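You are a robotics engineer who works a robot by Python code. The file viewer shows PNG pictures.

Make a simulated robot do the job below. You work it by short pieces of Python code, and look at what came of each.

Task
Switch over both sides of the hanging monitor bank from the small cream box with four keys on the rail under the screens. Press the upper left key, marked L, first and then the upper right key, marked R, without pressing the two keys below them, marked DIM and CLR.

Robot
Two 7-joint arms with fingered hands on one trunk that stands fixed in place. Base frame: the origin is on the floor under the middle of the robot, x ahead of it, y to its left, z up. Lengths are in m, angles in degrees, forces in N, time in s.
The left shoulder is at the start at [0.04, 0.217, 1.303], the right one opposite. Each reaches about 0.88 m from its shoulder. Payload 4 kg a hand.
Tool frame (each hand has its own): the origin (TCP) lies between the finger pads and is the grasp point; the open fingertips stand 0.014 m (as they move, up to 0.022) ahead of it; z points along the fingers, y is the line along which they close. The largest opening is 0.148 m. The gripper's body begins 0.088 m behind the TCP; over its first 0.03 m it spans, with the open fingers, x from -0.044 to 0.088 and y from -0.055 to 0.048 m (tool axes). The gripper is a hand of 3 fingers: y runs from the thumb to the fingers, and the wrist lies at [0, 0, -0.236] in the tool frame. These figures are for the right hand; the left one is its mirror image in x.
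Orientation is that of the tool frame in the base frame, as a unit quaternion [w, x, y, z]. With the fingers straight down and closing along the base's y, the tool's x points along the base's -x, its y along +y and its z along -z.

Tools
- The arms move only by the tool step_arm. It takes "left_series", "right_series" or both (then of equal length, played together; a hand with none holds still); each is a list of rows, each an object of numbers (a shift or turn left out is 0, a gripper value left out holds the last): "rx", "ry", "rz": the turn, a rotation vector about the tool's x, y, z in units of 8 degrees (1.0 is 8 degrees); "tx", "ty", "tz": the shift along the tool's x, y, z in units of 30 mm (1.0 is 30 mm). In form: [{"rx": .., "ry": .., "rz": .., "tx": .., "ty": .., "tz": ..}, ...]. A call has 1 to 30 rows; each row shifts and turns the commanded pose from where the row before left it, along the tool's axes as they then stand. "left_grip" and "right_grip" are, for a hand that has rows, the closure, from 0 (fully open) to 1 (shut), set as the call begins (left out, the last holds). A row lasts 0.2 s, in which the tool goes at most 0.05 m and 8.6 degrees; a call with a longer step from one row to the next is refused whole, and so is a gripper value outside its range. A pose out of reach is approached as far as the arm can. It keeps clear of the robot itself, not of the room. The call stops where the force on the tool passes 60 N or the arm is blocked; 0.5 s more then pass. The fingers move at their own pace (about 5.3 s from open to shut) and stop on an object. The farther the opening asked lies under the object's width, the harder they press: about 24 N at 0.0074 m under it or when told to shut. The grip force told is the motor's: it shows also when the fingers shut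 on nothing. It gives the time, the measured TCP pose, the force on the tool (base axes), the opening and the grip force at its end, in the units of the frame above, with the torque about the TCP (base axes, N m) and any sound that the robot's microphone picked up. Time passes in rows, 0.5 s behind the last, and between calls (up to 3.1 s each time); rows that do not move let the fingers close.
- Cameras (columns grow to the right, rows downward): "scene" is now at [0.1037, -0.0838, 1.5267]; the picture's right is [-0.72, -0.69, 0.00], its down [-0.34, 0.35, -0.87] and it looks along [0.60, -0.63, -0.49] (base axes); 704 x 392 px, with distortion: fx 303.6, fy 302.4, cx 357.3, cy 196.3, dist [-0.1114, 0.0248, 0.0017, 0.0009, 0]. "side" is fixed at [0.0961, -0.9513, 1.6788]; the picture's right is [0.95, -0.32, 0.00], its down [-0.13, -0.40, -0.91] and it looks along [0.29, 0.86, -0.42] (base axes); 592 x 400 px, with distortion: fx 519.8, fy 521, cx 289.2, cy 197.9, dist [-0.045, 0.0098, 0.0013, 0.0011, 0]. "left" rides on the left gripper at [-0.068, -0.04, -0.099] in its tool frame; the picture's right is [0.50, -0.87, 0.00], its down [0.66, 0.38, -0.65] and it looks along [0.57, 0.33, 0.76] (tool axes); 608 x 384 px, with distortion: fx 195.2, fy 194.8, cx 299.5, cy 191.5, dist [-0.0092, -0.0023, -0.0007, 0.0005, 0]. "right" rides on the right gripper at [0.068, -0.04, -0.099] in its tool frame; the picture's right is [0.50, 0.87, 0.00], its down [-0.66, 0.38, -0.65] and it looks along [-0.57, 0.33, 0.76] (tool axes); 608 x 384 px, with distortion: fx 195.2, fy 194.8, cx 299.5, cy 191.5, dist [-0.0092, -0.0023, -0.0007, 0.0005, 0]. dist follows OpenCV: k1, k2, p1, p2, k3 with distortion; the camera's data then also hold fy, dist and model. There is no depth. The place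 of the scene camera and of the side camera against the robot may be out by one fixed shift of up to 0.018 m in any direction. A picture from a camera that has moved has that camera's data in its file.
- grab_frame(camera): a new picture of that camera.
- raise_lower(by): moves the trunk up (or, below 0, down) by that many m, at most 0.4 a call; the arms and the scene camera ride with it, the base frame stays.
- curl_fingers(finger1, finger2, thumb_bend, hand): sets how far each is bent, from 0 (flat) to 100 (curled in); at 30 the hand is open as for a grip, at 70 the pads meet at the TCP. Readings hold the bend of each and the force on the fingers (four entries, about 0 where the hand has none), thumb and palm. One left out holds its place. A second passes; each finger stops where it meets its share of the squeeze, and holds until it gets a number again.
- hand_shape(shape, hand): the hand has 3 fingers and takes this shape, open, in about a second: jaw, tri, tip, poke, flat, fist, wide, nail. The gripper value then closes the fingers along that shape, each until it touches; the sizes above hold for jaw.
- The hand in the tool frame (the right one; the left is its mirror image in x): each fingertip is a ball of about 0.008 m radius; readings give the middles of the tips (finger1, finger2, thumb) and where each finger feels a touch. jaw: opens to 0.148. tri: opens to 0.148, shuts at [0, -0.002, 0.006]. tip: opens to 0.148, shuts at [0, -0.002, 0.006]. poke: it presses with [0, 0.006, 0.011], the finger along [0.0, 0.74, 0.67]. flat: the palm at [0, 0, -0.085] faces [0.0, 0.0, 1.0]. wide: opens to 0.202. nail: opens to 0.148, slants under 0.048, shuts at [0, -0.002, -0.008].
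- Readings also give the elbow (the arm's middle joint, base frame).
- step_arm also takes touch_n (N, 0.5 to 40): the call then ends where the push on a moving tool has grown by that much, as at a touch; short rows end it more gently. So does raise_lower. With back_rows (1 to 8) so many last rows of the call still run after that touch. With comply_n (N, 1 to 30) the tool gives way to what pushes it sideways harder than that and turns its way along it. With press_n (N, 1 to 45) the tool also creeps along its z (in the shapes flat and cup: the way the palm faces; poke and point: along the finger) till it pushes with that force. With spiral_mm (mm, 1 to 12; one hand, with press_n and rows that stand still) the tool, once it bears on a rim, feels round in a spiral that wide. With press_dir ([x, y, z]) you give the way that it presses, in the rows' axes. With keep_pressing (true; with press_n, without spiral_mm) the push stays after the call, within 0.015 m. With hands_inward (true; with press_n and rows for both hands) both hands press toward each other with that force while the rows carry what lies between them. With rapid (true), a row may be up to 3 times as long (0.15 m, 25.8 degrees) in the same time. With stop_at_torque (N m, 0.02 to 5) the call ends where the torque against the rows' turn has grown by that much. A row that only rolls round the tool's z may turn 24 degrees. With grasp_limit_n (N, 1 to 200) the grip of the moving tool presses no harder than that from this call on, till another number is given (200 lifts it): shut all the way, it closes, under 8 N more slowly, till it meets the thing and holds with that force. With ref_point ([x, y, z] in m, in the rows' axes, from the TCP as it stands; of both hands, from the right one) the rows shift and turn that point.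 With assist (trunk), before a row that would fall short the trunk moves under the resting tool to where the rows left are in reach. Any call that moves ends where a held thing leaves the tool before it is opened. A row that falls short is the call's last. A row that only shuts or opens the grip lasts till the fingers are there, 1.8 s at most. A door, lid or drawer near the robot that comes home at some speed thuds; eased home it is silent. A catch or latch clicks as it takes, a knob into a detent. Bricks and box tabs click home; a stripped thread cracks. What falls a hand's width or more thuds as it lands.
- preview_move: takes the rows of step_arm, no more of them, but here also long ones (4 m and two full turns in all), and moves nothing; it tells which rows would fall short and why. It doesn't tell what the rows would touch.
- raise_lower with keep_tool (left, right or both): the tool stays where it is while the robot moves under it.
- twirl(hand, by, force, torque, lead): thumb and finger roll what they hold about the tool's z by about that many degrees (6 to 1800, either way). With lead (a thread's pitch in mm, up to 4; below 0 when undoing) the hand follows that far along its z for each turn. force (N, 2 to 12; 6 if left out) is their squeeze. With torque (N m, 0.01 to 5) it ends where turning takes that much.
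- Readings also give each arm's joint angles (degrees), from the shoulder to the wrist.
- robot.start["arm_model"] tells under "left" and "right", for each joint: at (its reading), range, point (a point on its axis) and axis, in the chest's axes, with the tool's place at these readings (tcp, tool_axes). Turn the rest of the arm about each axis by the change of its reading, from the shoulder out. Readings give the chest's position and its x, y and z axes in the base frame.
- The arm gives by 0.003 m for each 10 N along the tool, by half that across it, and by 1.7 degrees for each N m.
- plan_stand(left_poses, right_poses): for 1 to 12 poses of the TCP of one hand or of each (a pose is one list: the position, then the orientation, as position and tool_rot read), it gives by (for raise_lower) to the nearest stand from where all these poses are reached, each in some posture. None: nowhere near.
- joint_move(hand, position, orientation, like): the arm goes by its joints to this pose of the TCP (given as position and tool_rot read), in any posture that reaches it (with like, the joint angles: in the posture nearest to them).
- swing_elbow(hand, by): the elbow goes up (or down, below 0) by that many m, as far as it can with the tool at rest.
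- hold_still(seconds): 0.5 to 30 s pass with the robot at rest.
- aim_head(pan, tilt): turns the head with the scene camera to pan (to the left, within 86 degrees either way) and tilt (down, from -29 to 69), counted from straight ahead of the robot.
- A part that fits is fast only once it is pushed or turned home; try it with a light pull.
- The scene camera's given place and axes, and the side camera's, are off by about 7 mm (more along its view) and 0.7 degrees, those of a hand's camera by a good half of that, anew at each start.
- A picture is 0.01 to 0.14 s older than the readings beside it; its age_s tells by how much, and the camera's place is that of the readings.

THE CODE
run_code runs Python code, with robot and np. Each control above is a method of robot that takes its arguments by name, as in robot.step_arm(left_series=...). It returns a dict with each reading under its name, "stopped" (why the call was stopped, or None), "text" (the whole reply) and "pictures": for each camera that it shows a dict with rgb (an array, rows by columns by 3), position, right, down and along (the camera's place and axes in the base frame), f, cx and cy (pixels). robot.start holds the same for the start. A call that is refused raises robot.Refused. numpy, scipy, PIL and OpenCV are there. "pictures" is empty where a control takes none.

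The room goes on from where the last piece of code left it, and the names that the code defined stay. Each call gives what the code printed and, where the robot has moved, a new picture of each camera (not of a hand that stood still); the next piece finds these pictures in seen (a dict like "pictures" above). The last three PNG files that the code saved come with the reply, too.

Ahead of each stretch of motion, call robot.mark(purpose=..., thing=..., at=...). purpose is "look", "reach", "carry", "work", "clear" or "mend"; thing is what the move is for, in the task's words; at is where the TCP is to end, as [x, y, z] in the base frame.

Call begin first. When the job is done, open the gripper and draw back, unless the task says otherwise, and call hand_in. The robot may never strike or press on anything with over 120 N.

Request:
begin()

```text
The code runs in /workdir/runs/start0.
clock: 0.0
left_position: [0.308, -0.063, 1.444]
left_tool_rot: [-0.001, 0.0, 1.0, 0.0]
left_contact_force: [-0.1, 0.1, 0.4]
left_torque: [0.03, -0.03, 0.03]
left_opening: 0.1477
left_finger_force: 0.0
left_shape: jaw
left_bend: [30.0, 30.0, 30.0]
left_finger forces: [0.0, 0.0, 0.1, 0.0, 0.0, 0.0]
left_fingertips: [[-0.0709, 0.0408, 0.0062], [0.0722, 0.0416, 0.0061], [-0.0003, -0.0817, 0.0064]]
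left_joint angles: [138.6, 1.9, -79.7, 78.9, -93.1, 135.3, -51.6]
left_elbow: [0.2777, 0.2005, 1.5812]
right_position: [0.2964, -0.43, 1.4889]
right_tool_rot: [0.0, 0.0, 1.0, 0.0]
right_contact_force: [0.1, -0.7, 0.2]
right_torque: [0.03, 0.0, 0.0]
right_opening: 0.1479
right_finger_force: 0.1
right_shape: jaw
right_bend: [30.0, 30.0, 30.0]
right_finger forces: [0.1, 0.0, 0.0, 0.0, 0.0, 0.1]
right_fingertips: [[0.0709, 0.0407, 0.0061], [-0.0712, 0.0408, 0.0066], [-0.0009, -0.0822, 0.0059]]
right_joint angles: [147.2, -10.3, 86.4, 79.4, -20.1, 140.9, -45.9]
right_elbow: [0.2354, -0.1801, 1.6143]
trunk travel left (down, up): [-0.473, 0.033]
chest position: [0.0035, -0.0016, 1.3027]
chest axes: [[1.0, 0.0, -0.0035], [0.0, 1.0, 0.0011], [0.0035, -0.0011, 1.0]]
head pan, tilt: [-46.3, 29.3]
at 0 s; pictures: scene, right, left, side
```

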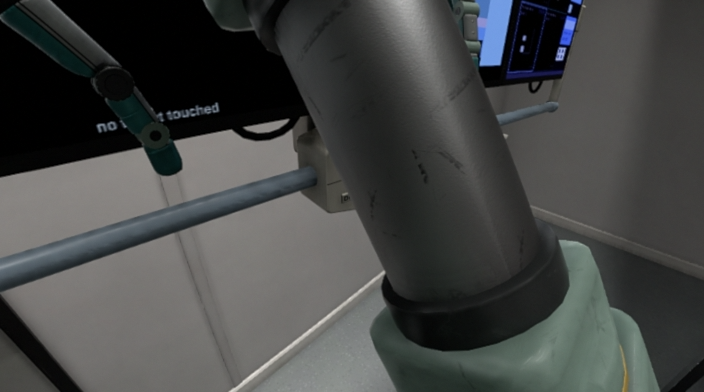

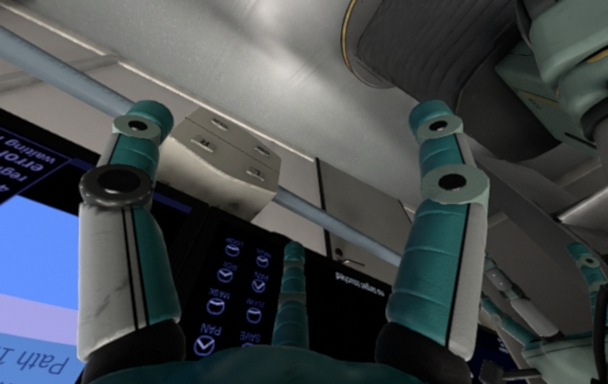

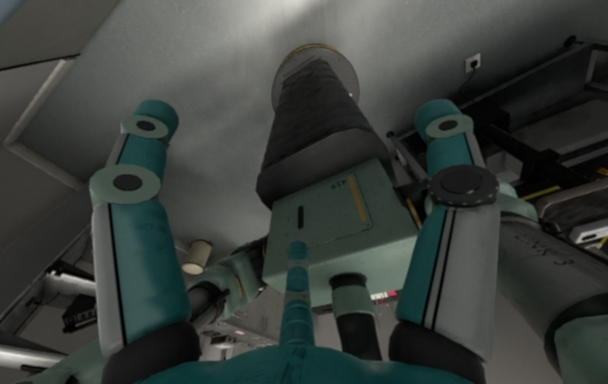

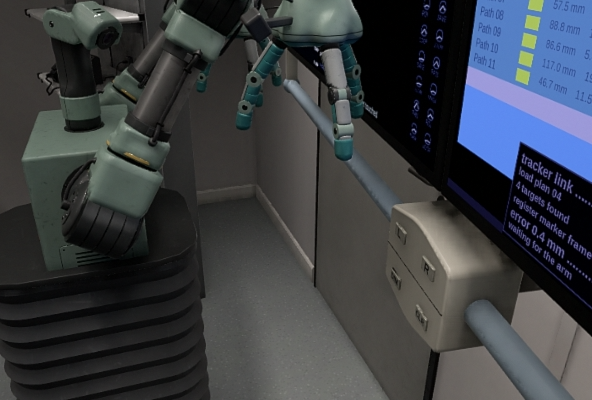

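```python
import numpy as np, cv2, json
from PIL import Image
S=robot.start
print(S.keys())
for k,v in S['pictures'].items():
    print(k,{a:(b if a!='rgb' else b.shape) for a,b in v.items()})
print(json.dumps(S['arm_model'],default=str)[:4000])
def crop(p,box,s,name):
    im=Image.fromarray(p['rgb']).crop(box); im=im.resize((im.width*s,im.height*s),Image.BICUBIC); im.save(name)
crop(S['pictures']['side'],(360,180,540,370),5,'a.png')
crop(S['pictures']['right'],(140,90,320,230),6,'b.png')
crop(S['pictures']['scene'],(260,100,400,230),6,'c.png')
```

```text
dict_keys(['stopped', 'text', 'clock', 'left_position', 'left_tool_rot', 'left_contact_force', 'left_torque', 'left_opening', 'left_finger_force', 'left_shape', 'left_bend', 'left_finger forces', 'left_fingertips', 'left_joint angles', 'left_elbow', 'right_position', 'right_tool_rot', 'right_contact_force', 'right_torque', 'right_opening', 'right_finger_force', 'right_shape', 'right_bend', 'right_finger forces', 'right_fingertips', 'right_joint angles', 'right_elbow', 'trunk travel left (down, up)', 'chest position', 'chest axes', 'head pan, tilt', 'pictures', 'arm_model'])
scene {'position': array([ 0.1037, -0.0838,  1.5267]), 'right': array([-0.7236, -0.6903,  0.0018]), 'down': array([-0.3407,  0.3549, -0.8706]), 'along': array([ 0.6003, -0.6305, -0.492 ]), 'f': 303.6, 'cx': 357.3, 'cy': 196.3, 'fy': 302.4, 'dist': array([-0.1114,  0.0248,  0.0017,  0.0009,  0.    ]), 'model': 'radial', 'age_s': 0.05, 'rgb': (392, 704, 3)}
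right {'position': array([ 0.2287, -0.4699,  1.5881]), 'right': array([-4.996e-01,  8.663e-01,  4.000e-04]), 'down': array([0.6561, 0.3781, 0.6531]), 'along': array([ 0.5656,  0.3266, -0.7572]), 'f': 195.2, 'cx': 299.5, 'cy': 191.5, 'fy': 194.8, 'dist': array([-0.0092, -0.0023, -0.0007,  0.0005,  0.    ]), 'model': 'radial', 'age_s': 0.025, 'rgb': (384, 608, 3)}
left {'position': array([ 0.3779, -0.1031,  1.5434]), 'right': array([-4.999e-01, -8.662e-01,  8.000e-04]), 'down': array([-0.6537,  0.3779,  0.6557]), 'along': array([-0.5682,  0.3272, -0.7551]), 'f': 195.2, 'cx': 299.5, 'cy': 191.5, 'fy': 194.8, 'dist': array([-0.0092, -0.0023, -0.0007,  0.0005,  0.    ]), 'model': 'radial', 'age_s': 0.027, 'rgb': (384, 608, 3)}
side {'position': array([ 0.0961, -0.9513,  1.6788]), 'right': array([ 0.9488, -0.316 ,  0.    ]), 'down': array([-0.1333, -0.4002, -0.9067]), 'along': array([ 0.2865,  0.8602, -0.4218]), 'f': 519.8, 'cx': 289.2, 'cy': 197.9, 'fy': 521.0, 'dist': array([-0.045 ,  0.0098,  0.0013,  0.0011,  0.    ]), 'model': 'radial', 'age_s': 0.111, 'rgb': (400, 592, 3)}
{"left": {"at": [138.62, 1.86, -79.7, 78.93, -93.11, 135.34, -51.59], "range": [[-66.0, 170.0], [-23.0, 147.0], [-147.0, 147.0], [2.0, 144.0], [-164.0, 164.0], [-164.0, 164.0], [-172.0, 172.0]], "point": [[0.0355, 0.1478, 0.0008], [0.0355, 0.218, 0.0007], [0.1076, 0.2216, 0.0831], [0.2724, 0.2006, 0.2797], [0.2938, 0.122, 0.3264], [0.2966, -0.059, 0.3802], [0.2969, -0.0591, 0.3252]], "axis": [[0.0, -1.0, 0.0011], [-0.7526, 0.0007, 0.6584], [-0.6581, -0.0333, -0.7522], [0.7443, -0.1794, -0.6432], [-0.0149, 0.9585, -0.2846], [0.5348, 0.6793, 0.5024], [-0.006, 0.0014, 1.0]], "slides": [false, false, false, false, false, false, false], "tcp": [0.298, -0.0594, 0.1445], "tool_axes": [[-1.0, -0.0003, -0.006],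 [-0.0002, 1.0, -0.0014], [0.006, -0.0014, -1.0]]}, "right": {"at": [147.21, -10.32, 86.43, 79.4, -20.14, 140.86, -45.91], "range": [[-66.0, 170.0], [-23.0, 147.0], [-147.0, 147.0], [2.0, 144.0], [-164.0, 164.0], [-164.0, 164.0], [-172.0, 172.0]], "point": [[0.0355, -0.145, 0.0011], [0.0355, -0.2152, 0.0012], [0.0935, -0.1954, 0.092], [0.2303, -0.1789, 0.3094], [0.2583, -0.251, 0.3626], [0.2848, -0.4271, 0.4258], [0.2852, -0.4272, 0.3708]], "axis": [[0.0, -1.0, 0.0011], [0.8425, -0.0006, -0.5387], [0.53, 0.18, 0.8287], [0.8469, -0.0618, -0.5282], [0.1406, -0.9319, 0.3344], [0.6059, -0.6229, -0.4948], [0.0066, -0.0022, -1.0]], "slides": [false, false, false, false, false, false, false], "tcp": [0.2864, -0.4276, 0.1901], "tool_axes": [[-1.0, -0.0002, -0.0066], [-0.0002, 1.0, -0.0022], [0.0066, -0.0022, -1.0]]}}
at 0 s; pictures: a.png, b.png, c.png
```

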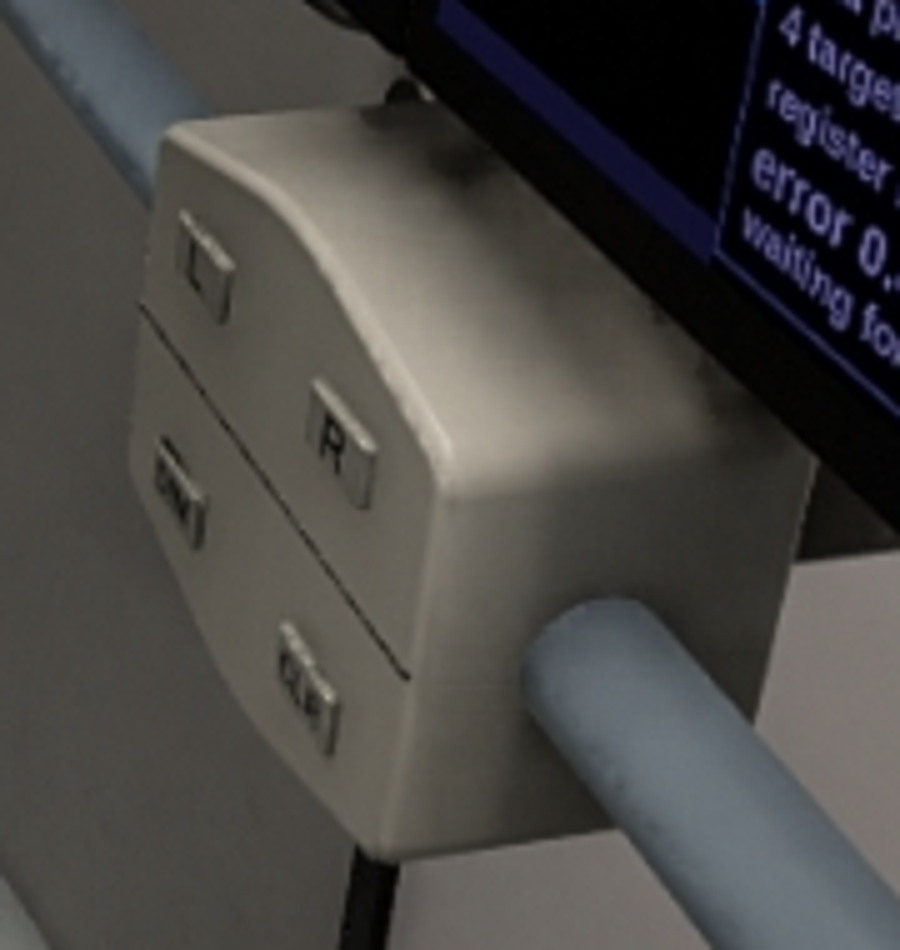

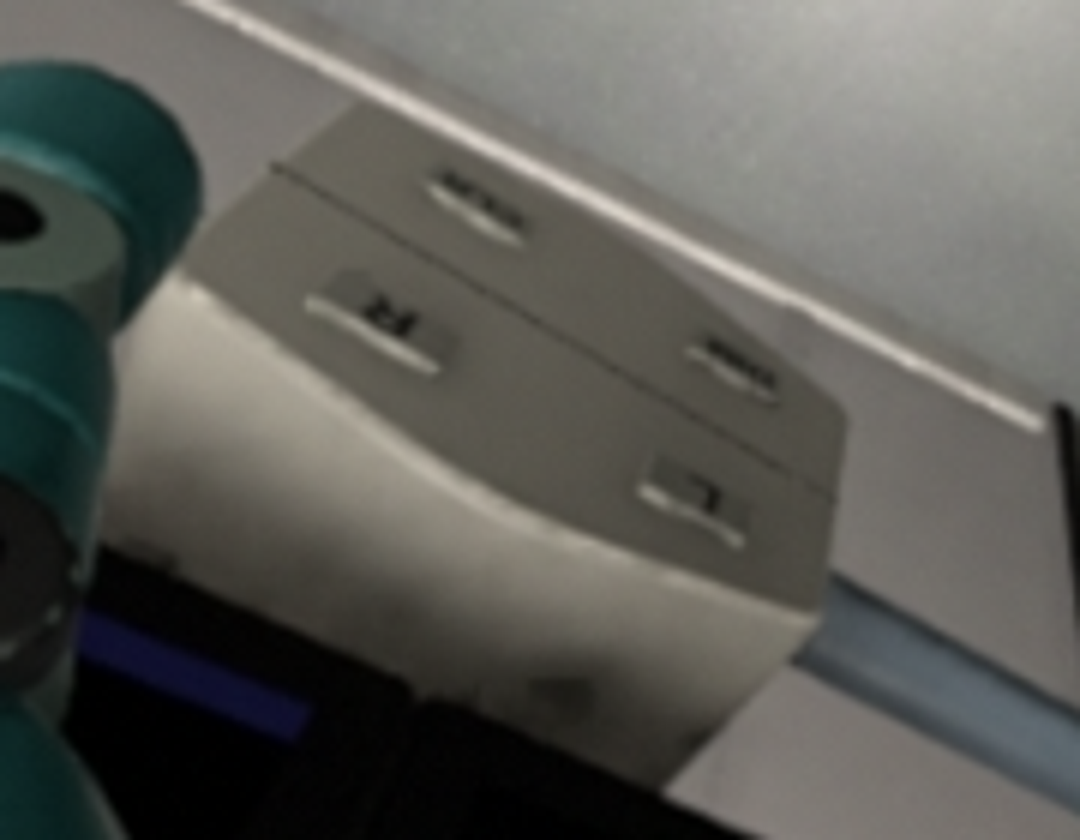

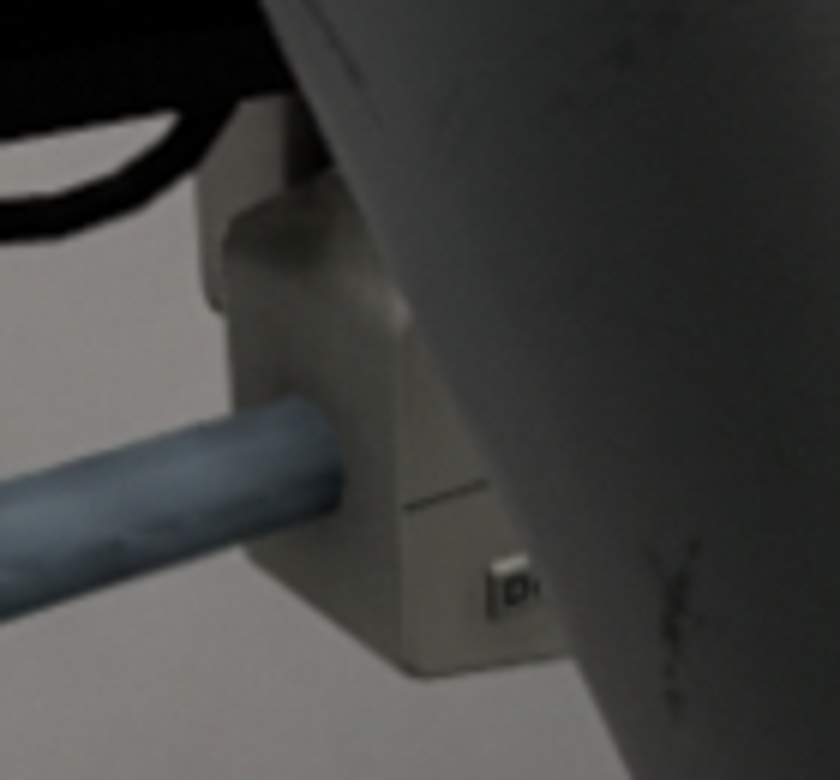

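```python
def K(p): return np.array([[p['f'],0,p['cx']],[0,p['fy'],p['cy']],[0,0,1.]])
def ray(p,uv):
    x=cv2.undistortPoints(np.array([[uv]],float),K(p),np.array(p['dist'],float))[0,0]
    d=x[0]*np.array(p['right'])+x[1]*np.array(p['down'])+np.array(p['along']); return np.array(p['position']),d/np.linalg.norm(d)
def proj(p,P):
    R=np.array([p['right'],p['down'],p['along']]); Q=(np.atleast_2d(P)-p['position'])@R.T
    return cv2.projectPoints(Q.astype(float),np.zeros(3),np.zeros(3),K(p),np.array(p['dist'],float))[0][:,0]
def tri(rs):
    A=sum(np.eye(3)-np.outer(d,d) for o,d in rs); b=sum((np.eye(3)-np.outer(d,d))@o for o,d in rs)
    P=np.linalg.solve(A,b); return P,[float(np.linalg.norm(np.cross(P-o,d))) for o,d in rs]
def un(uv,b,s): return (b[0]+(uv[0]+.5)/s-.5,b[1]+(uv[1]+.5)/s-.5)
P0=S['pictures']
sd=dict(L=(198,268),R=(335,445),DIM=(177,493),CLR=(303,688),sl=(140,302),sr=(408,678),tl=(165,132),tr=(440,485),bl=(128,470),br=(378,855))
rt=dict(L=(700,490),R=(387,312),DIM=(740,360),CLR=(485,198),sl=(835,497),sr=(273,165),tl=(815,615),tr=(178,268),bl=(847,410),br=(365,97))
pts={}
for k in sd:
    pts[k],e=tri([ray(P0['side'],un(sd[k],(360,180),5)),ray(P0['right'],un(rt[k],(140,90),6))]); print(k,pts[k].round(4),np.round(e,4))
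print(proj(P0['scene'],pts['sl']),un((405,510),(260,100),6))
print(tri([ray(P0['side'],un(sd['sl'],(360,180),5)),ray(P0['right'],un(rt['sl'],(140,90),6)),ray(P0['scene'],un((405,510),(260,100),6))]))
crop(P0['side'],(0,0,592,400),2,'a.png');crop(P0['scene'],(0,0,704,392),2,'b.png');crop(P0['right'],(0,0,608,384),2,'c.png')
```

```text
L [ 0.4078 -0.4435  1.3555] [0.0062 0.0062]
R [ 0.4002 -0.5215  1.3514] [0.006 0.006]
DIM [ 0.4086 -0.443   1.2877] [0.0058 0.0058]
CLR [ 0.4007 -0.5206  1.2826] [0.0057 0.0057]
sl [ 0.4134 -0.4069  1.3252] [0.0061 0.0061]
sr [ 0.3997 -0.5608  1.315 ] [0.0054 0.0054]
tl [ 0.4154 -0.4073  1.3751] [0.0072 0.0072]
tr [ 0.4025 -0.5585  1.3635] [0.0053 0.0053]
bl [ 0.4167 -0.4052  1.2706] [0.0046 0.0046]
br [ 0.3996 -0.5593  1.2635] [0.0057 0.0057]
[[356.4076298  168.63839775]] (327.0833333333333, 184.58333333333331)
(array([ 0.43839151, -0.38152962,  1.29787851]), [0.011434775003862198, 0.02024252454275002, 0.012901003517814076])
at 0 s; pictures: a.png, b.png, c.png
```

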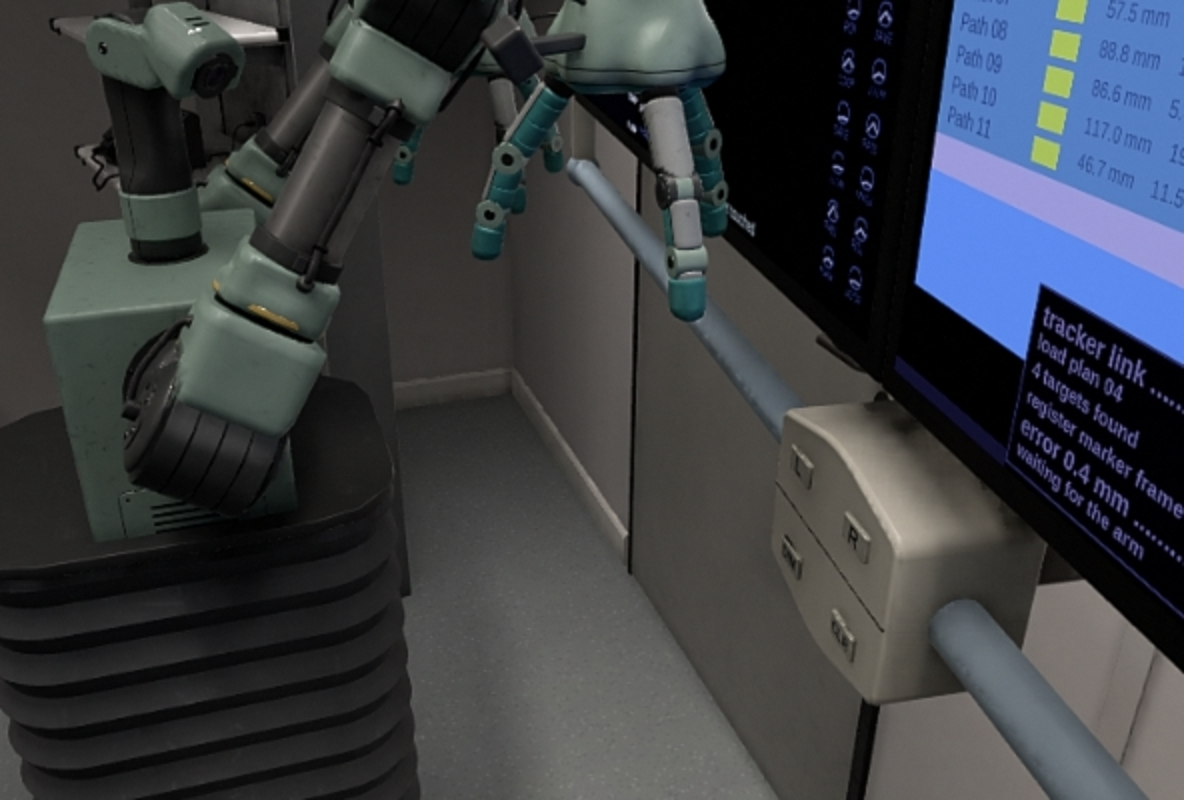

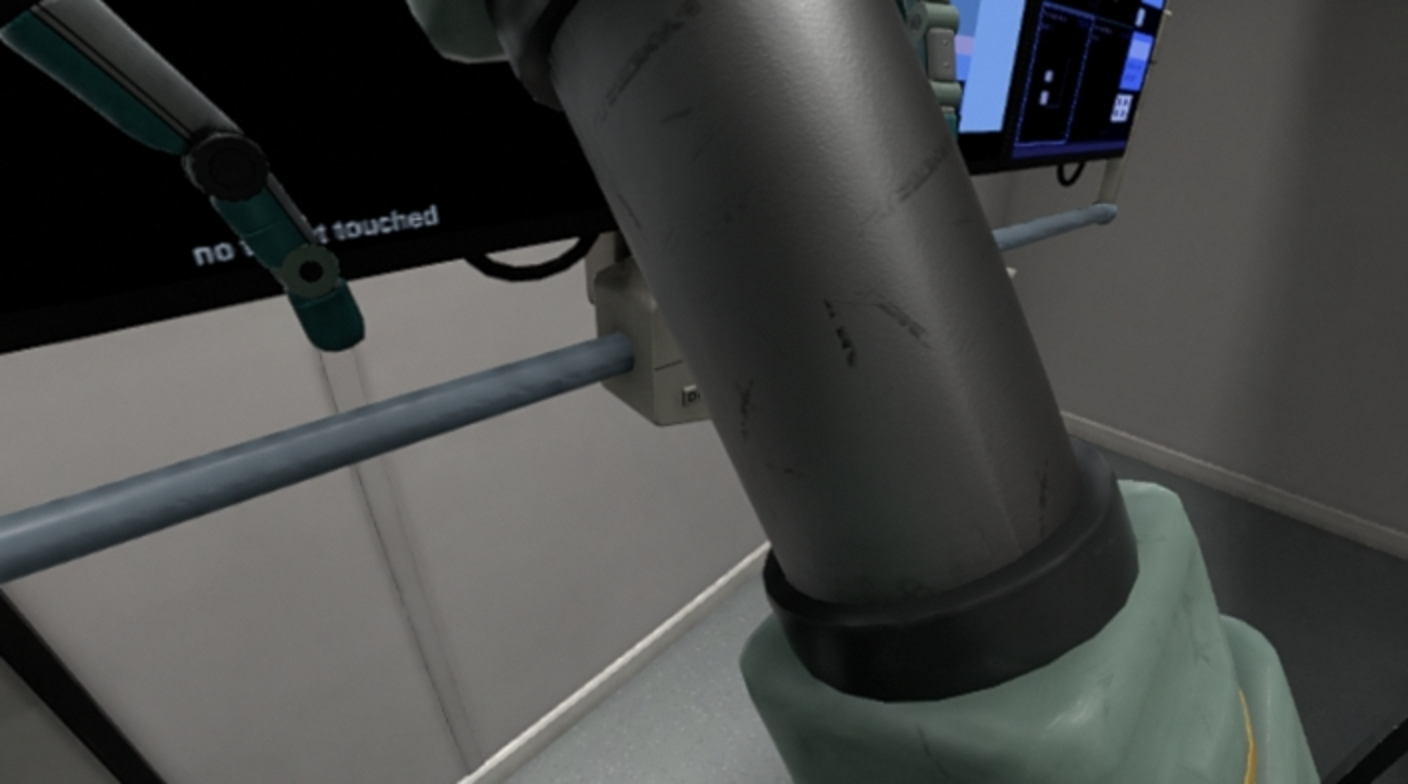

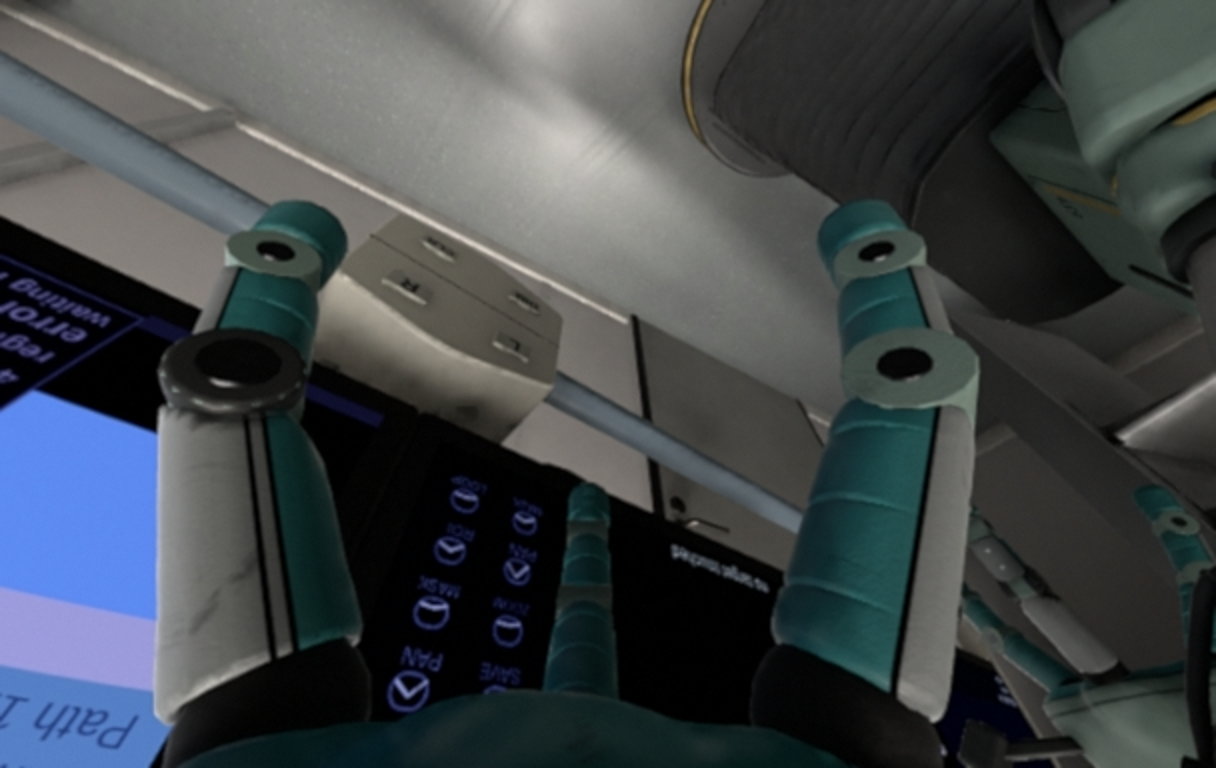

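```python
from scipy.spatial.transform import Rotation as Rot
from PIL import ImageDraw
def Rq(q): return Rot.from_quat([q[1],q[2],q[3],q[0]]).as_matrix()
def qR(R):
    q=Rot.from_matrix(R).as_quat(); return [float(q[3]),float(q[0]),float(q[1]),float(q[2])]
def tips(r,h): return np.array(r[h+'_position'])+np.array(r[h+'_fingertips'])@Rq(r[h+'_tool_rot']).T
def show(p,box,s,name,marks=[],rad=0.008,gain=1.0):
    a=np.clip(p['rgb'].astype(float)*gain,0,255).astype(np.uint8)
    im=Image.fromarray(a).crop(box); im=im.resize((im.width*s,im.height*s),Image.BICUBIC); d=ImageDraw.Draw(im)
    for P in marks:
        z=(P-p['position'])@p['along']
        if z<=0: continue
        u,v=proj(p,P)[0]; u=(u+.5-box[0])*s-.5; v=(v+.5-box[1])*s-.5; r=rad/z*p['f']*s
        d.ellipse([u-r,v-r,u+r,v+r],outline='red'); d.line([u-4,v,u+4,v],fill='red'); d.line([u,v-4,u,v+4],fill='red')
    im.save(name)
T=np.vstack([tips(S,'right'),tips(S,'left')]); print(T)
show(P0['side'],(180,30,380,180),6,'a.png',T,gain=1.5)
show(P0['scene'],(0,0,704,392),2,'b.png',T,gain=1.5)
show(P0['right'],(0,0,608,384),2,'c.png',T,gain=1.5)
```

```text
[[ 0.2255     -0.3893      1.4828    ]
 [ 0.3676     -0.3892      1.4823    ]
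 [ 0.2973     -0.5122      1.483     ]
 [ 0.37888746 -0.0222      1.43765821]
 [ 0.23578794 -0.0214      1.43804441]
 [ 0.3082872  -0.1447      1.43759941]]
at 0 s; pictures: a.png, b.png, c.png
```

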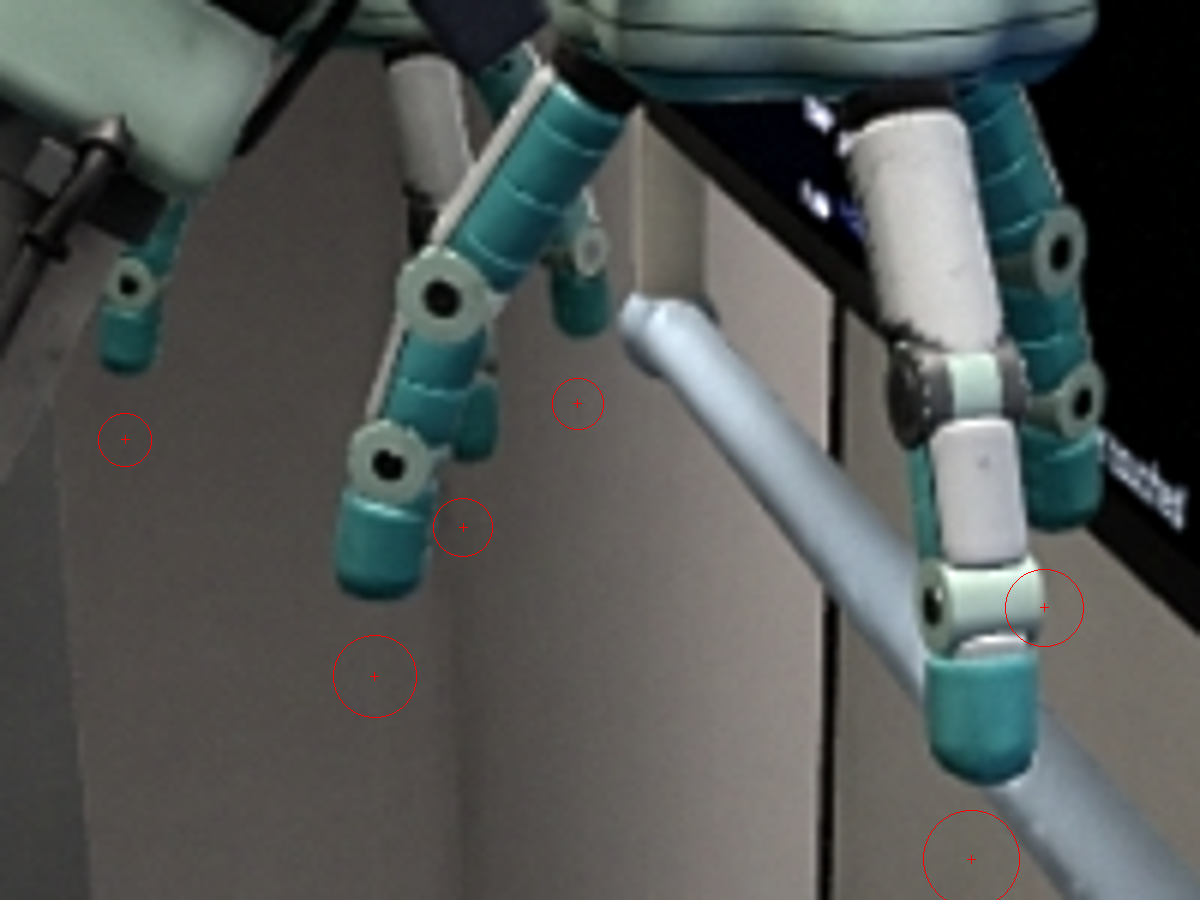

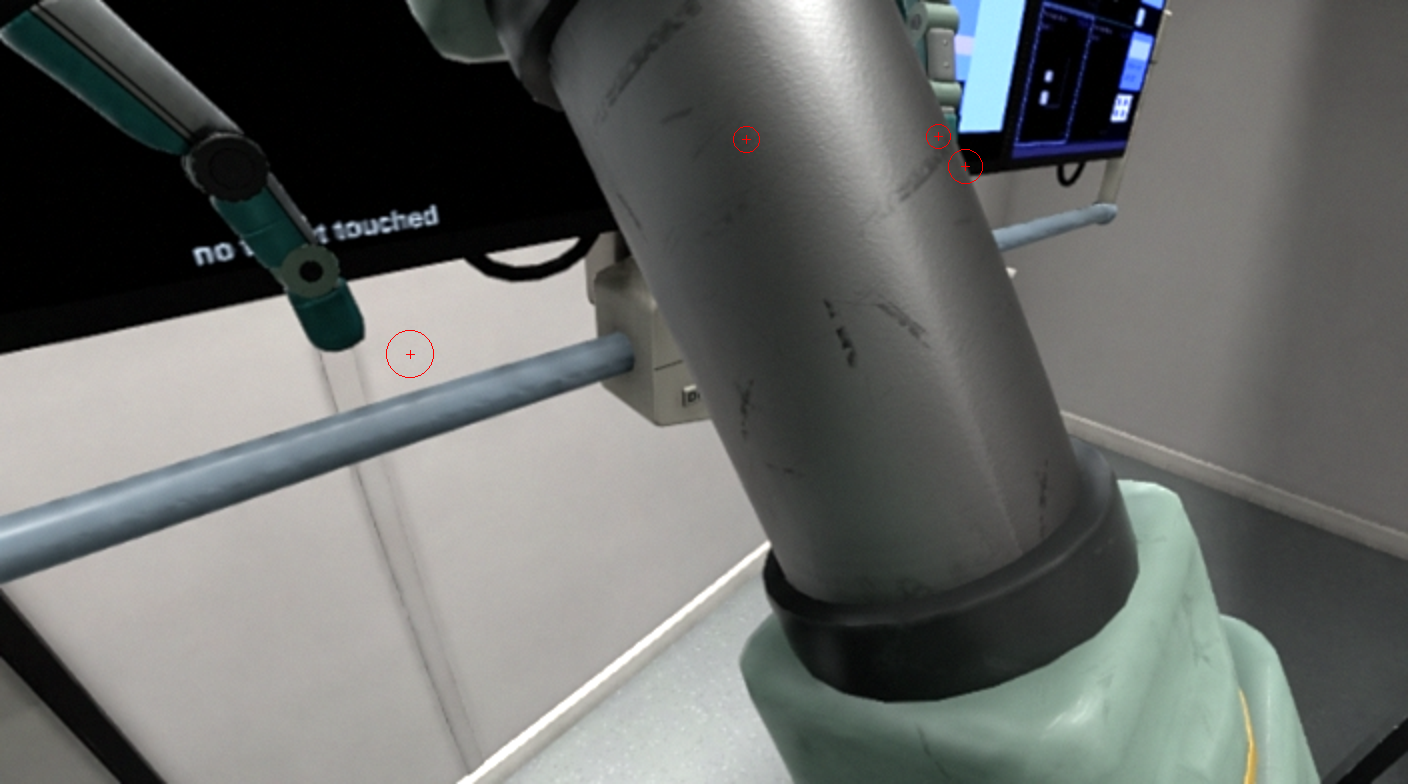

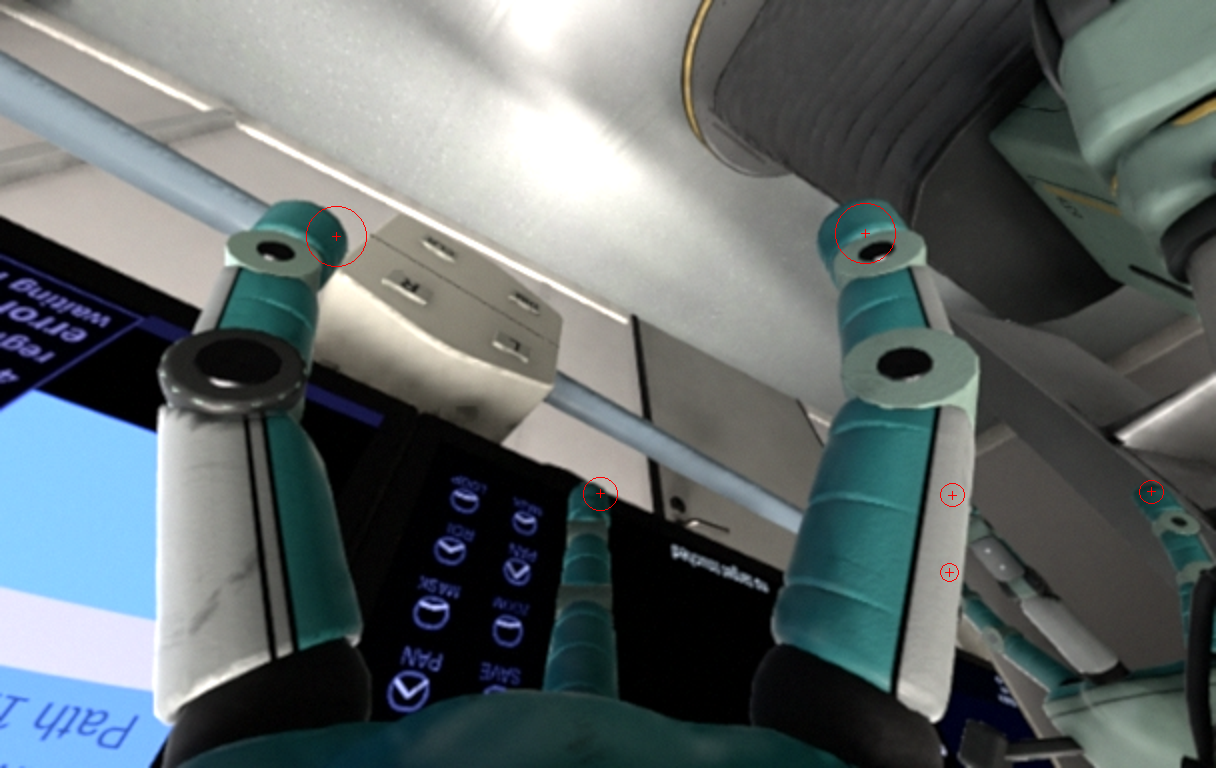

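```python
from scipy.optimize import least_squares
def adj(p,t,w):
    q=dict(p); R=Rot.from_rotvec(w).as_matrix()
    q['position']=np.array(p['position'])+t
    for k in('right','down','along'): q[k]=R@np.array(p[k])
    return q
def adjc(p,t,w,shift=np.zeros(3)):
    C=np.array([p['right'],p['down'],p['along']]).T
    return adj(p,C@t+shift,C@w)
known=[('side',T[i],un(uv,(180,30),6),1.0) for i,uv in enumerate([(380,560),(1062,493),(982,735),(580,312),(128,349),(469,433)])]
known+=[('scene',T[5],un((336,324),(0,0),2),2.5)]
known+=[('right',T[0],un((860,236),(0,0),2),3),('right',T[1],un((590,500),(0,0),2),2),('right',T[2],un((306,237),(0,0),2),3),('right',T[4],un((1151,498),(0,0),2),2)]
obs=[('side',k,un(sd[k],(360,180),5),0.8 if k in('L','R','DIM','CLR','sl','sr') else 2) for k in sd]+[('right',k,un(rt[k],(140,90),6),0.8 if k in('L','R','DIM','CLR','sl','sr') else 2) for k in rt]
obs+=[('scene','sl',un((405,510),(260,100),6),1),('scene','tl',un((405,315),(260,100),6),2),('scene','bl',un((412,672),(260,100),6),2)]
names=list(sd)
def cams(x):
    return dict(side=adjc(P0['side'],x[3:6],x[6:9],x[:3]),scene=adjc(P0['scene'],x[9:12],x[12:15],x[:3]),right=adjc(P0['right'],x[15:18],x[18:21]))
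sig=np.r_[[.01]*3,.004,.004,.007,[.008]*3,.004,.004,.007,[.008]*3,.0025,.0025,.004,[.005]*3]
def res(x):
    c=cams(x); X=dict(zip(names,x[21:].reshape(-1,3))); r=[x[:21]/sig]
    for cam,P,uv,s in known: r.append((proj(c[cam],P)[0]-uv)/s)
    for cam,k,uv,s in obs: r.append((proj(c[cam],X[k])[0]-uv)/s)
    r.append(np.array([X['L'][2]-X['R'][2],X['DIM'][2]-X['CLR'][2],X['sl'][2]-X['sr'][2]])/0.001)
    return np.concatenate(r)
sol=least_squares(res,np.r_[np.zeros(21),np.array([pts[k] for k in names]).ravel()],x_scale=0.01)
print(sol.cost,sol.x[:21].reshape(-1,3).round(4)); print(sol.fun.round(1))
X=dict(zip(names,sol.x[21:].reshape(-1,3)))
cov=np.linalg.inv(sol.jac.T@sol.jac); sdv=np.sqrt(np.diag(cov))[21:].reshape(-1,3)
for k,s in zip(names,sdv): print(k,X[k].round(4),s.round(4))
C0=cams(sol.x); x0=sol.x.copy()
```

```text
12.940956820309529 [[-0.0092 -0.0114 -0.0099]
 [ 0.0019 -0.001   0.0064]
 [-0.0147  0.0016  0.0028]
 [ 0.0052  0.0015  0.0016]
 [ 0.0024  0.0111 -0.0016]
 [ 0.004  -0.0016  0.0042]
 [-0.0027  0.003  -0.0021]]
[-0.9 -1.1 -1.   0.5 -0.2  0.9 -1.8  0.2  0.4  1.3  0.4  0.2  0.3  1.4
 -0.2  1.6 -0.7  1.  -0.5  0.6 -0.4  0.9  0.  -1.5  0.3  0.4 -0.9  0.2
  0.3  0.2  0.  -0.1 -0.2 -0.   0.5 -0.  -0.5  0.1 -0.3  0.4 -0.3 -0.2
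 -0.6 -0.   0.1  0.  -0.1 -0.2  0.3 -0.3 -0.   0.1  0.7  0.2 -0.2 -0.2
  0.2  0.3 -0.2  0.2 -0.3 -0.1  0.1  0.   0.1 -0.  -0.  -0.   0.4 -0.4
  0.3  0.8  0.7  0.1 -0.3 -0.1  0.2  0.2 -0.4  0.  -0.1 -0.1  0.1  0.5
 -0.4 -0.  -0.1  0.2  0.3  0.1  0.1  0.1]
L [ 0.4199 -0.4344  1.3245] [0.0019 0.0016 0.002 ]
R [ 0.4088 -0.5194  1.3244] [0.0018 0.0014 0.002 ]
DIM [ 0.4211 -0.4335  1.2516] [0.0021 0.0018 0.0027]
CLR [ 0.4097 -0.5183  1.2515] [0.002  0.0016 0.0026]
sl [ 0.4292 -0.3914  1.2876] [0.0019 0.0017 0.0021]
sr [ 0.4073 -0.5611  1.2875] [0.0018 0.0015 0.0022]
tl [ 0.43   -0.3938  1.3434] [0.0029 0.0027 0.0029]
tr [ 0.4099 -0.5588  1.3388] [0.0028 0.0022 0.0031]
bl [ 0.4305 -0.3921  1.2322] [0.0032 0.0029 0.0037]
br [ 0.4078 -0.5594  1.2327] [0.0032 0.0027 0.0045]
at 0 s; pictures: none, as the robot has not moved
```

```python
for a,b in [((827,260),(524,522)),((855,283),(464,499)),((832,213),(516,571)),((861,233),(450,550)),((837,165),(507,630)),((866,182),(431,612)),((873,128),(408,690))]:
    print(tri([ray(C0['side'],un(a,(0,0),2)),ray(C0['right'],un(b,(0,0),2))]))
u=(X['sl']-X['sr'])+(X['L']-X['R'])+(X['DIM']-X['CLR']); u[2]=0; u/=np.linalg.norm(u); up=np.array([0,0,1.]); n=np.cross(u,up); print('n',n)
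def onplane(p,uv,P,nn):
    o,d=ray(p,uv); return o+d*((P-o)@nn)/(d@nn)
for c in [(313,380),(363,455),(357,512),(306,437)]:
    Q=onplane(C0['side'],un(c,(360,180),5),X['R'],n)-X['R']; print('R corner',round(Q@u,4),round(Q[2],4))
def rows_between(p0,R0,poses):
    rows=[];p,R=np.array(p0,float),R0
    for p1,R1 in poses:
        t=R.T@(p1-p)/0.03; w=np.degrees(Rot.from_matrix(R.T@R1).as_rotvec())/8
        rows.append(dict(tx=float(t[0]),ty=float(t[1]),tz=float(t[2]),rx=float(w[0]),ry=float(w[1]),rz=float(w[2]))); p,R=np.array(p1),R1
    return rows
def ease(N):
    s=np.linspace(0,1,N+1)[1:]; return 0.5*s+0.5*(3*s*s-2*s**3)
def path(p0,R0,p1,R1,N,via=None):
    w=Rot.from_matrix(R0.T@R1).as_rotvec(); p0=np.array(p0); c=(p0+p1)/2 if via is None else np.array(via)
    return [((1-s)**2*p0+2*s*(1-s)*c+s*s*p1,R0@Rot.from_rotvec(w*s).as_matrix()) for s in ease(N)]
def Rpress(a,roll):
    a=np.radians(a); z=np.cos(a)*n-np.sin(a)*up; y=np.sin(a)*n+np.cos(a)*up
    return Rot.from_rotvec(np.radians(roll)*n).as_matrix()@np.array([np.cross(y,z),y,z]).T
p0=np.array(S['right_position']);R0=Rq(S['right_tool_rot'])
for a in (35,45):
  for roll in (30,0,-30,-50):
    R1=Rpress(a,roll); p1=X['L']-0.07*n
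    ps=path(p0,R0,p1,R1,22)+[(X['L']-0.005*n,R1),(X['L']-0.04*n,R1),(X['R']-0.04*n,R1),(X['R']-0.005*n,R1),(X['R']-0.1*n,R1)]
    r=robot.preview_move(right_series=rows_between(p0,R0,ps))
    print(a,roll,np.degrees(Rot.from_matrix(R0.T@R1).magnitude()).round(),R1[:,2].round(2),r['text'])
```

```text
(array([ 0.45313556, -0.3907579 ,  1.45161733]), [0.0009170689146892096, 0.0009170689146892708])
(array([ 0.44867468, -0.4321082 ,  1.45025223]), [0.0010455758717561393, 0.001045575871755745])
(array([ 0.4527959 , -0.3911835 ,  1.48330093]), [0.0007350158270397727, 0.0007350158270395281])
(array([ 0.448944  , -0.43159382,  1.48210475]), [0.0008341808892184437, 0.0008341808892184953])
(array([ 0.45271927, -0.39117226,  1.51424646]), [0.0005449743658918557, 0.0005449743658915596])
(array([ 0.44773679, -0.4322515 ,  1.51383638]), [0.0007557332644300154, 0.0007557332644293245])
(array([ 0.44811924, -0.43229031,  1.54515856]), [0.00011045622560483012, 0.00011045622560489772])
n [ 0.99157349 -0.12954539  0.        ]
R corner 0.0148 0.0089
R corner -0.0137 0.0061
R corner -0.0147 -0.0091
R corner 0.0146 -0.0072
35 30 123.0 [ 0.85  0.18 -0.5 ] every row is in reach
right fingertips at the last pose, as now bent (base frame): [[0.343, -0.463, 1.388], [0.327, -0.585, 1.317], [0.271, -0.465, 1.265]]
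35 0 108.0 [ 0.81 -0.11 -0.57] right hand would fall short: row 23 (row 23: the arm would meet the other arm; short by 0.021 m and 0.0 degrees; another posture of the arm reaches the last pose; with assist the robot looks for a place from which the rows are in reach)
right fingertips at the last pose, as now bent (base frame): [[0.346, -0.439, 1.356], [0.328, -0.58, 1.356], [0.267, -0.5, 1.255]]
35 -30 98.0 [ 0.78 -0.39 -0.5 ] right hand would fall short: row 19, 20, 21, 22, 23, 24, 25, 27 (row 19: joint 4 at its end (1 is at the shoulder); short by 0.009 m and 4.0 degrees; the last pose is in reach with the trunk moved by -0.05 m; with assist the robot looks for a place from which the rows are in reach)
right fingertips at the last pose, as now bent (base frame): [[0.346, -0.434, 1.316], [0.33, -0.555, 1.387], [0.262, -0.535, 1.265]]
35 -50 95.0 [ 0.76 -0.54 -0.37] right hand would fall short: row 11, 12, 13, 14, 15, 16, 17, 18, 19, 20, 21, 22, 23, 24, 25, 27 (row 11: the arm would meet the robot's body; short by 0.009 m and 5.0 degrees; the last pose is in reach with the trunk moved by -0.1 m; with assist the robot looks for a place from which the rows are in reach)
right fingertips at the last pose, as now bent (base frame): [[0.346, -0.441, 1.291], [0.334, -0.532, 1.4], [0.26, -0.554, 1.281]]
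45 30 118.0 [ 0.75  0.26 -0.61] every row is in reach
right fingertips at the last pose, as now bent (base frame): [[0.348, -0.461, 1.383], [0.332, -0.583, 1.312], [0.259, -0.468, 1.272]]
45 0 105.0 [ 0.7  -0.09 -0.71] right hand would fall short: row 23 (row 23: the arm would meet the other arm; short by 0.055 m and 0.0 degrees; another posture of the arm reaches the last pose; with assist the robot looks for a place from which the rows are in reach)
right fingertips at the last pose, as now bent (base frame): [[0.351, -0.44, 1.35], [0.332, -0.58, 1.35], [0.255, -0.499, 1.263]]
45 -30 97.0 [ 0.66 -0.44 -0.61] right hand would fall short: row 12, 15, 16, 17, 18, 19, 20, 21, 22, 23, 24 (row 12: the arm would meet the robot's body; short by 0.01 m and 5.0 degrees; another posture of the arm reaches the last pose; with assist the robot looks for a place from which the rows are in reach)
right fingertips at the last pose, as now bent (base frame): [[0.351, -0.437, 1.312], [0.335, -0.559, 1.383], [0.251, -0.53, 1.272]]
45 -50 95.0 [ 0.63 -0.63 -0.45] right hand would fall short: row 9, 10, 11, 12, 13, 14, 15, 16, 17, 18, 19, 20, 21, 22, 23, 24, 25, 27 (row 9: the arm would meet the robot's body; short by 0.003 m and 2.0 degrees; the last pose is in reach with the trunk moved by -0.1 m; with assist the robot looks for a place from which the rows are in reach)
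right fingertips at the last pose, as now bent (base frame): [[0.35, -0.446, 1.287], [0.338, -0.537, 1.396], [0.249, -0.546, 1.286]]
at 0 s; pictures: scene, side
```

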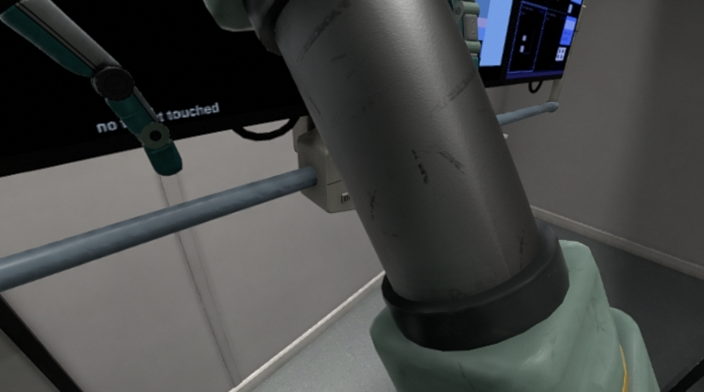

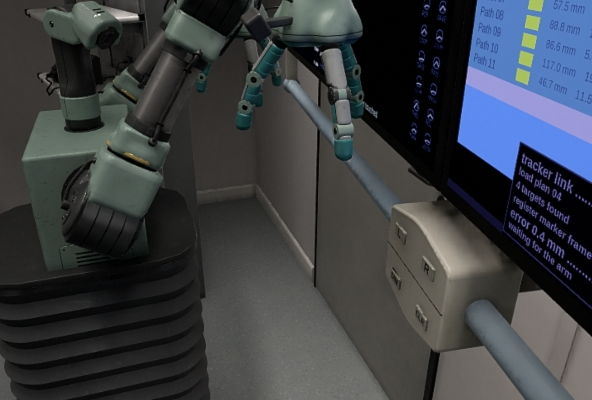

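```python
M=S['arm_model']['right']; cp=np.array(S['chest position']); CA=np.array(S['chest axes']).T
def fk(q,M=M):
    R=np.eye(3);t=np.zeros(3);P=[];A=[]
    for i in range(7):
        a=np.array(M['axis'][i]);a=a/np.linalg.norm(a);p=np.array(M['point'][i])
        P.append(R@p+t);A.append(R@a)
        Ri=Rot.from_rotvec(a*np.radians(q[i]-M['at'][i])).as_matrix()
        t=R@(p-Ri@p)+t;R=R@Ri
    return cp+CA@(R@np.array(M['tcp'])+t),CA@R@np.array(M['tool_axes']).T,cp+np.array(P)@CA.T,np.array(A)@CA.T
print(fk(M['at'])[:3])
lo,hi=np.array(M['range']).T
def ik(q,p,R):
    q=np.array(q,float)
    for _ in range(60):
        pp,RR,P,A=fk(q); e=np.r_[p-pp,0.3*Rot.from_matrix(R@RR.T).as_rotvec()]
        if np.linalg.norm(e)<1e-4: break
        J=np.vstack([np.cross(A,pp-P).T,0.3*A.T]); q=np.clip(q+np.degrees(J.T@np.linalg.solve(J@J.T+1e-4*np.eye(6),e)),lo,hi)
    return q,np.linalg.norm(e)
np.set_printoptions(suppress=True,linewidth=170)
for a,roll in [(35,0),(45,0),(35,30),(45,30),(45,45),(45,60),(45,90),(35,60)]:
    R1=Rpress(a,roll); p1=X['L']-0.07*n
    ps=path(p0,R0,p1,R1,22)+[(X['L']-0.005*n,R1),(X['L']-0.04*n,R1),(X['R']-0.04*n,R1),(X['R']-0.005*n,R1),(X['R']-0.1*n,R1)]
    q=M['at'];print(a,roll)
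    for i,(p,R) in enumerate(ps):
        q,e=ik(q,p,R)
        if i in(10,21,22,25): P=fk(q)[2]; print('  ',i,q.round(),round(e,4),'elbow',P[3].round(3),'gap',round((X['L']-P[3])@n+0.028,3),'wrist',P[5].round(3))
```

```text
(array([ 0.29056535, -0.42940911,  1.49132724]), array([[-1.00002310e+00, -2.07700000e-04,  3.10000000e-03],
       [-1.92740000e-04,  1.00000242e+00, -1.10000000e-03],
       [-3.10022000e-03, -1.09930000e-03, -1.00002552e+00]]), array([[ 0.03900385, -0.14660121,  1.30351625],
       [ 0.0390042 , -0.21680132,  1.30353903],
       [ 0.097322  , -0.1971012 ,  1.39415781],
       [ 0.2348829 , -0.18084034,  1.61109716],
       [ 0.2630691 , -0.25299886,  1.66411985],
       [ 0.2897903 , -0.42916838,  1.72703339],
       [ 0.2899978 , -0.42920788,  1.67203188]]))
35 0
   10 [134.  -7.  70. 108.   4. 150. -32.] 0.0 elbow [ 0.296 -0.203  1.564] gap 0.181 wrist [ 0.211 -0.465  1.611]
   21 [118.  -6.  68. 144.  22. 164. -20.] 0.0001 elbow [ 0.358 -0.206  1.483] gap 0.119 wrist [ 0.159 -0.4    1.46 ]
   22 [108. -10.  69. 136.  37. 164.  -2.] 0.0001 elbow [ 0.381 -0.18   1.429] gap 0.099 wrist [ 0.223 -0.409  1.46 ]
   25 [111.   3.  72. 124.  40. 164.  -4.] 0.0 elbow [ 0.375 -0.267  1.44 ] gap 0.094 wrist [ 0.212 -0.494  1.46 ]
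45 0
   10 [132.  -8.  69. 106.   2. 150. -29.] 0.0 elbow [ 0.305 -0.197  1.555] gap 0.173 wrist [ 0.23  -0.458  1.621]
   21 [113.  -8.  62. 137.  16. 164. -12.] 0.0001 elbow [ 0.369 -0.195  1.462] gap 0.11 wrist [ 0.185 -0.404  1.491]
   22 [106. -10.  63. 128.  29. 164.   4.] 0.0001 elbow [ 0.385 -0.179  1.419] gap 0.096 wrist [ 0.25  -0.412  1.491]
   25 [108.   3.  66. 118.  33. 164.   1.] 0.0001 elbow [ 0.38  -0.265  1.428] gap 0.089 wrist [ 0.239 -0.497  1.491]
35 30
   10 [139.  -1.  80. 100. -11. 161. -28.] 0.0 elbow [ 0.276 -0.242  1.582] gap 0.196 wrist [ 0.226 -0.516  1.602]
   21 [129.   3.  81. 136.  15. 164.  -5.] 0.0001 elbow [ 0.318 -0.265  1.537] gap 0.151 wrist [ 0.15  -0.467  1.442]
   22 [122.  -2.  85. 129.  29. 164.  10.] 0.0001 elbow [ 0.346 -0.237  1.502] gap 0.126 wrist [ 0.215 -0.476  1.442]
   25 [123.  12.  85. 114.  30. 164.  11.] 0.0001 elbow [ 0.332 -0.319  1.498] gap 0.13 wrist [ 0.204 -0.561  1.441]
45 30
   10 [138.  -1.  80.  97. -14. 161. -27.] 0.0 elbow [ 0.281 -0.239  1.578] gap 0.191 wrist [ 0.247 -0.514  1.612]
   21 [128.   2.  79. 128.   9. 164.   1.] 0.0001 elbow [ 0.324 -0.258  1.53 ] gap 0.145 wrist [ 0.174 -0.486  1.469]
   22 [122.  -1.  83. 120.  22. 164.  14.] 0.0001 elbow [ 0.347 -0.239  1.5  ] gap 0.125 wrist [ 0.239 -0.495  1.469]
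   25 [123.  12.  83. 106.  23. 164.  15.] 0.0001 elbow [ 0.332 -0.322  1.497] gap 0.13 wrist [ 0.228 -0.58   1.469]
45 45
   10 [142.   2.  87.  93. -20. 164. -22.] 0.0001 elbow [ 0.263 -0.262  1.59 ] gap 0.206 wrist [ 0.256 -0.541  1.602]
   21 [133.   8.  88. 125.   7. 164.   8.] 0.0001 elbow [ 0.298 -0.297  1.55 ] gap 0.166 wrist [ 0.17  -0.521  1.442]
   22 [128.   5.  92. 117.  19. 164.  20.] 0.0001 elbow [ 0.324 -0.278  1.525] gap 0.143 wrist [ 0.234 -0.529  1.442]
   25 [129.  18.  91. 101.  19. 164.  24.] 0.0001 elbow [ 0.303 -0.356  1.515] gap 0.153 wrist [ 0.223 -0.614  1.442]
45 60
   10 [147.   7.  96.  89. -24. 164. -13.] 0.0001 elbow [ 0.239 -0.29   1.602] gap 0.226 wrist [ 0.266 -0.568  1.587]
   21 [138.  15.  95. 123.   5. 164.  15.] 0.0001 elbow [ 0.271 -0.337  1.56 ] gap 0.188 wrist [ 0.166 -0.547  1.408]
   22 [133.  12. 101. 115.  17. 164.  27.] 0.0001 elbow [ 0.301 -0.319  1.539] gap 0.161 wrist [ 0.231 -0.555  1.408]
   25 [134.  24.  99.  98.  17. 164.  32.] 0.0001 elbow [ 0.275 -0.392  1.523] gap 0.178 wrist [ 0.22  -0.64   1.408]
45 90
   10 [156.  19. 116.  81. -33. 164.   7.] 0.0001 elbow [ 0.186 -0.362  1.606] gap 0.269 wrist [ 0.291 -0.615  1.546]
   21 [146.  29. 109. 122.   4. 164.  30.] 0.0001 elbow [ 0.218 -0.417  1.553] gap 0.23 wrist [ 0.164 -0.569  1.324]
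   22 [140.  26. 116. 114.  16. 164.  39.] 0.0001 elbow [ 0.255 -0.398  1.537] gap 0.196 wrist [ 0.228 -0.577  1.324]
   25 [141.  36. 114.  96.  15. 164.  49.] 0.0001 elbow [ 0.223 -0.455  1.512] gap 0.22 wrist [ 0.217 -0.662  1.324]
35 60
   10 [147.   7.  94.  93. -20. 164. -16.] 0.0001 elbow [ 0.239 -0.289  1.602] gap 0.227 wrist [ 0.244 -0.567  1.579]
   21 [139.  14.  94. 131.  11. 164.  11.] 0.0001 elbow [ 0.271 -0.334  1.562] gap 0.189 wrist [ 0.144 -0.516  1.392]
   22 [132.  10. 100. 124.  25. 164.  23.] 0.0001 elbow [ 0.305 -0.307  1.539] gap 0.159 wrist [ 0.208 -0.525  1.392]
   25 [133.  22.  98. 108.  25. 164.  29.] 0.0001 elbow [ 0.283 -0.379  1.524] gap 0.171 wrist [ 0.197 -0.61   1.392]
at 0 s; pictures: none, as the robot has not moved
```

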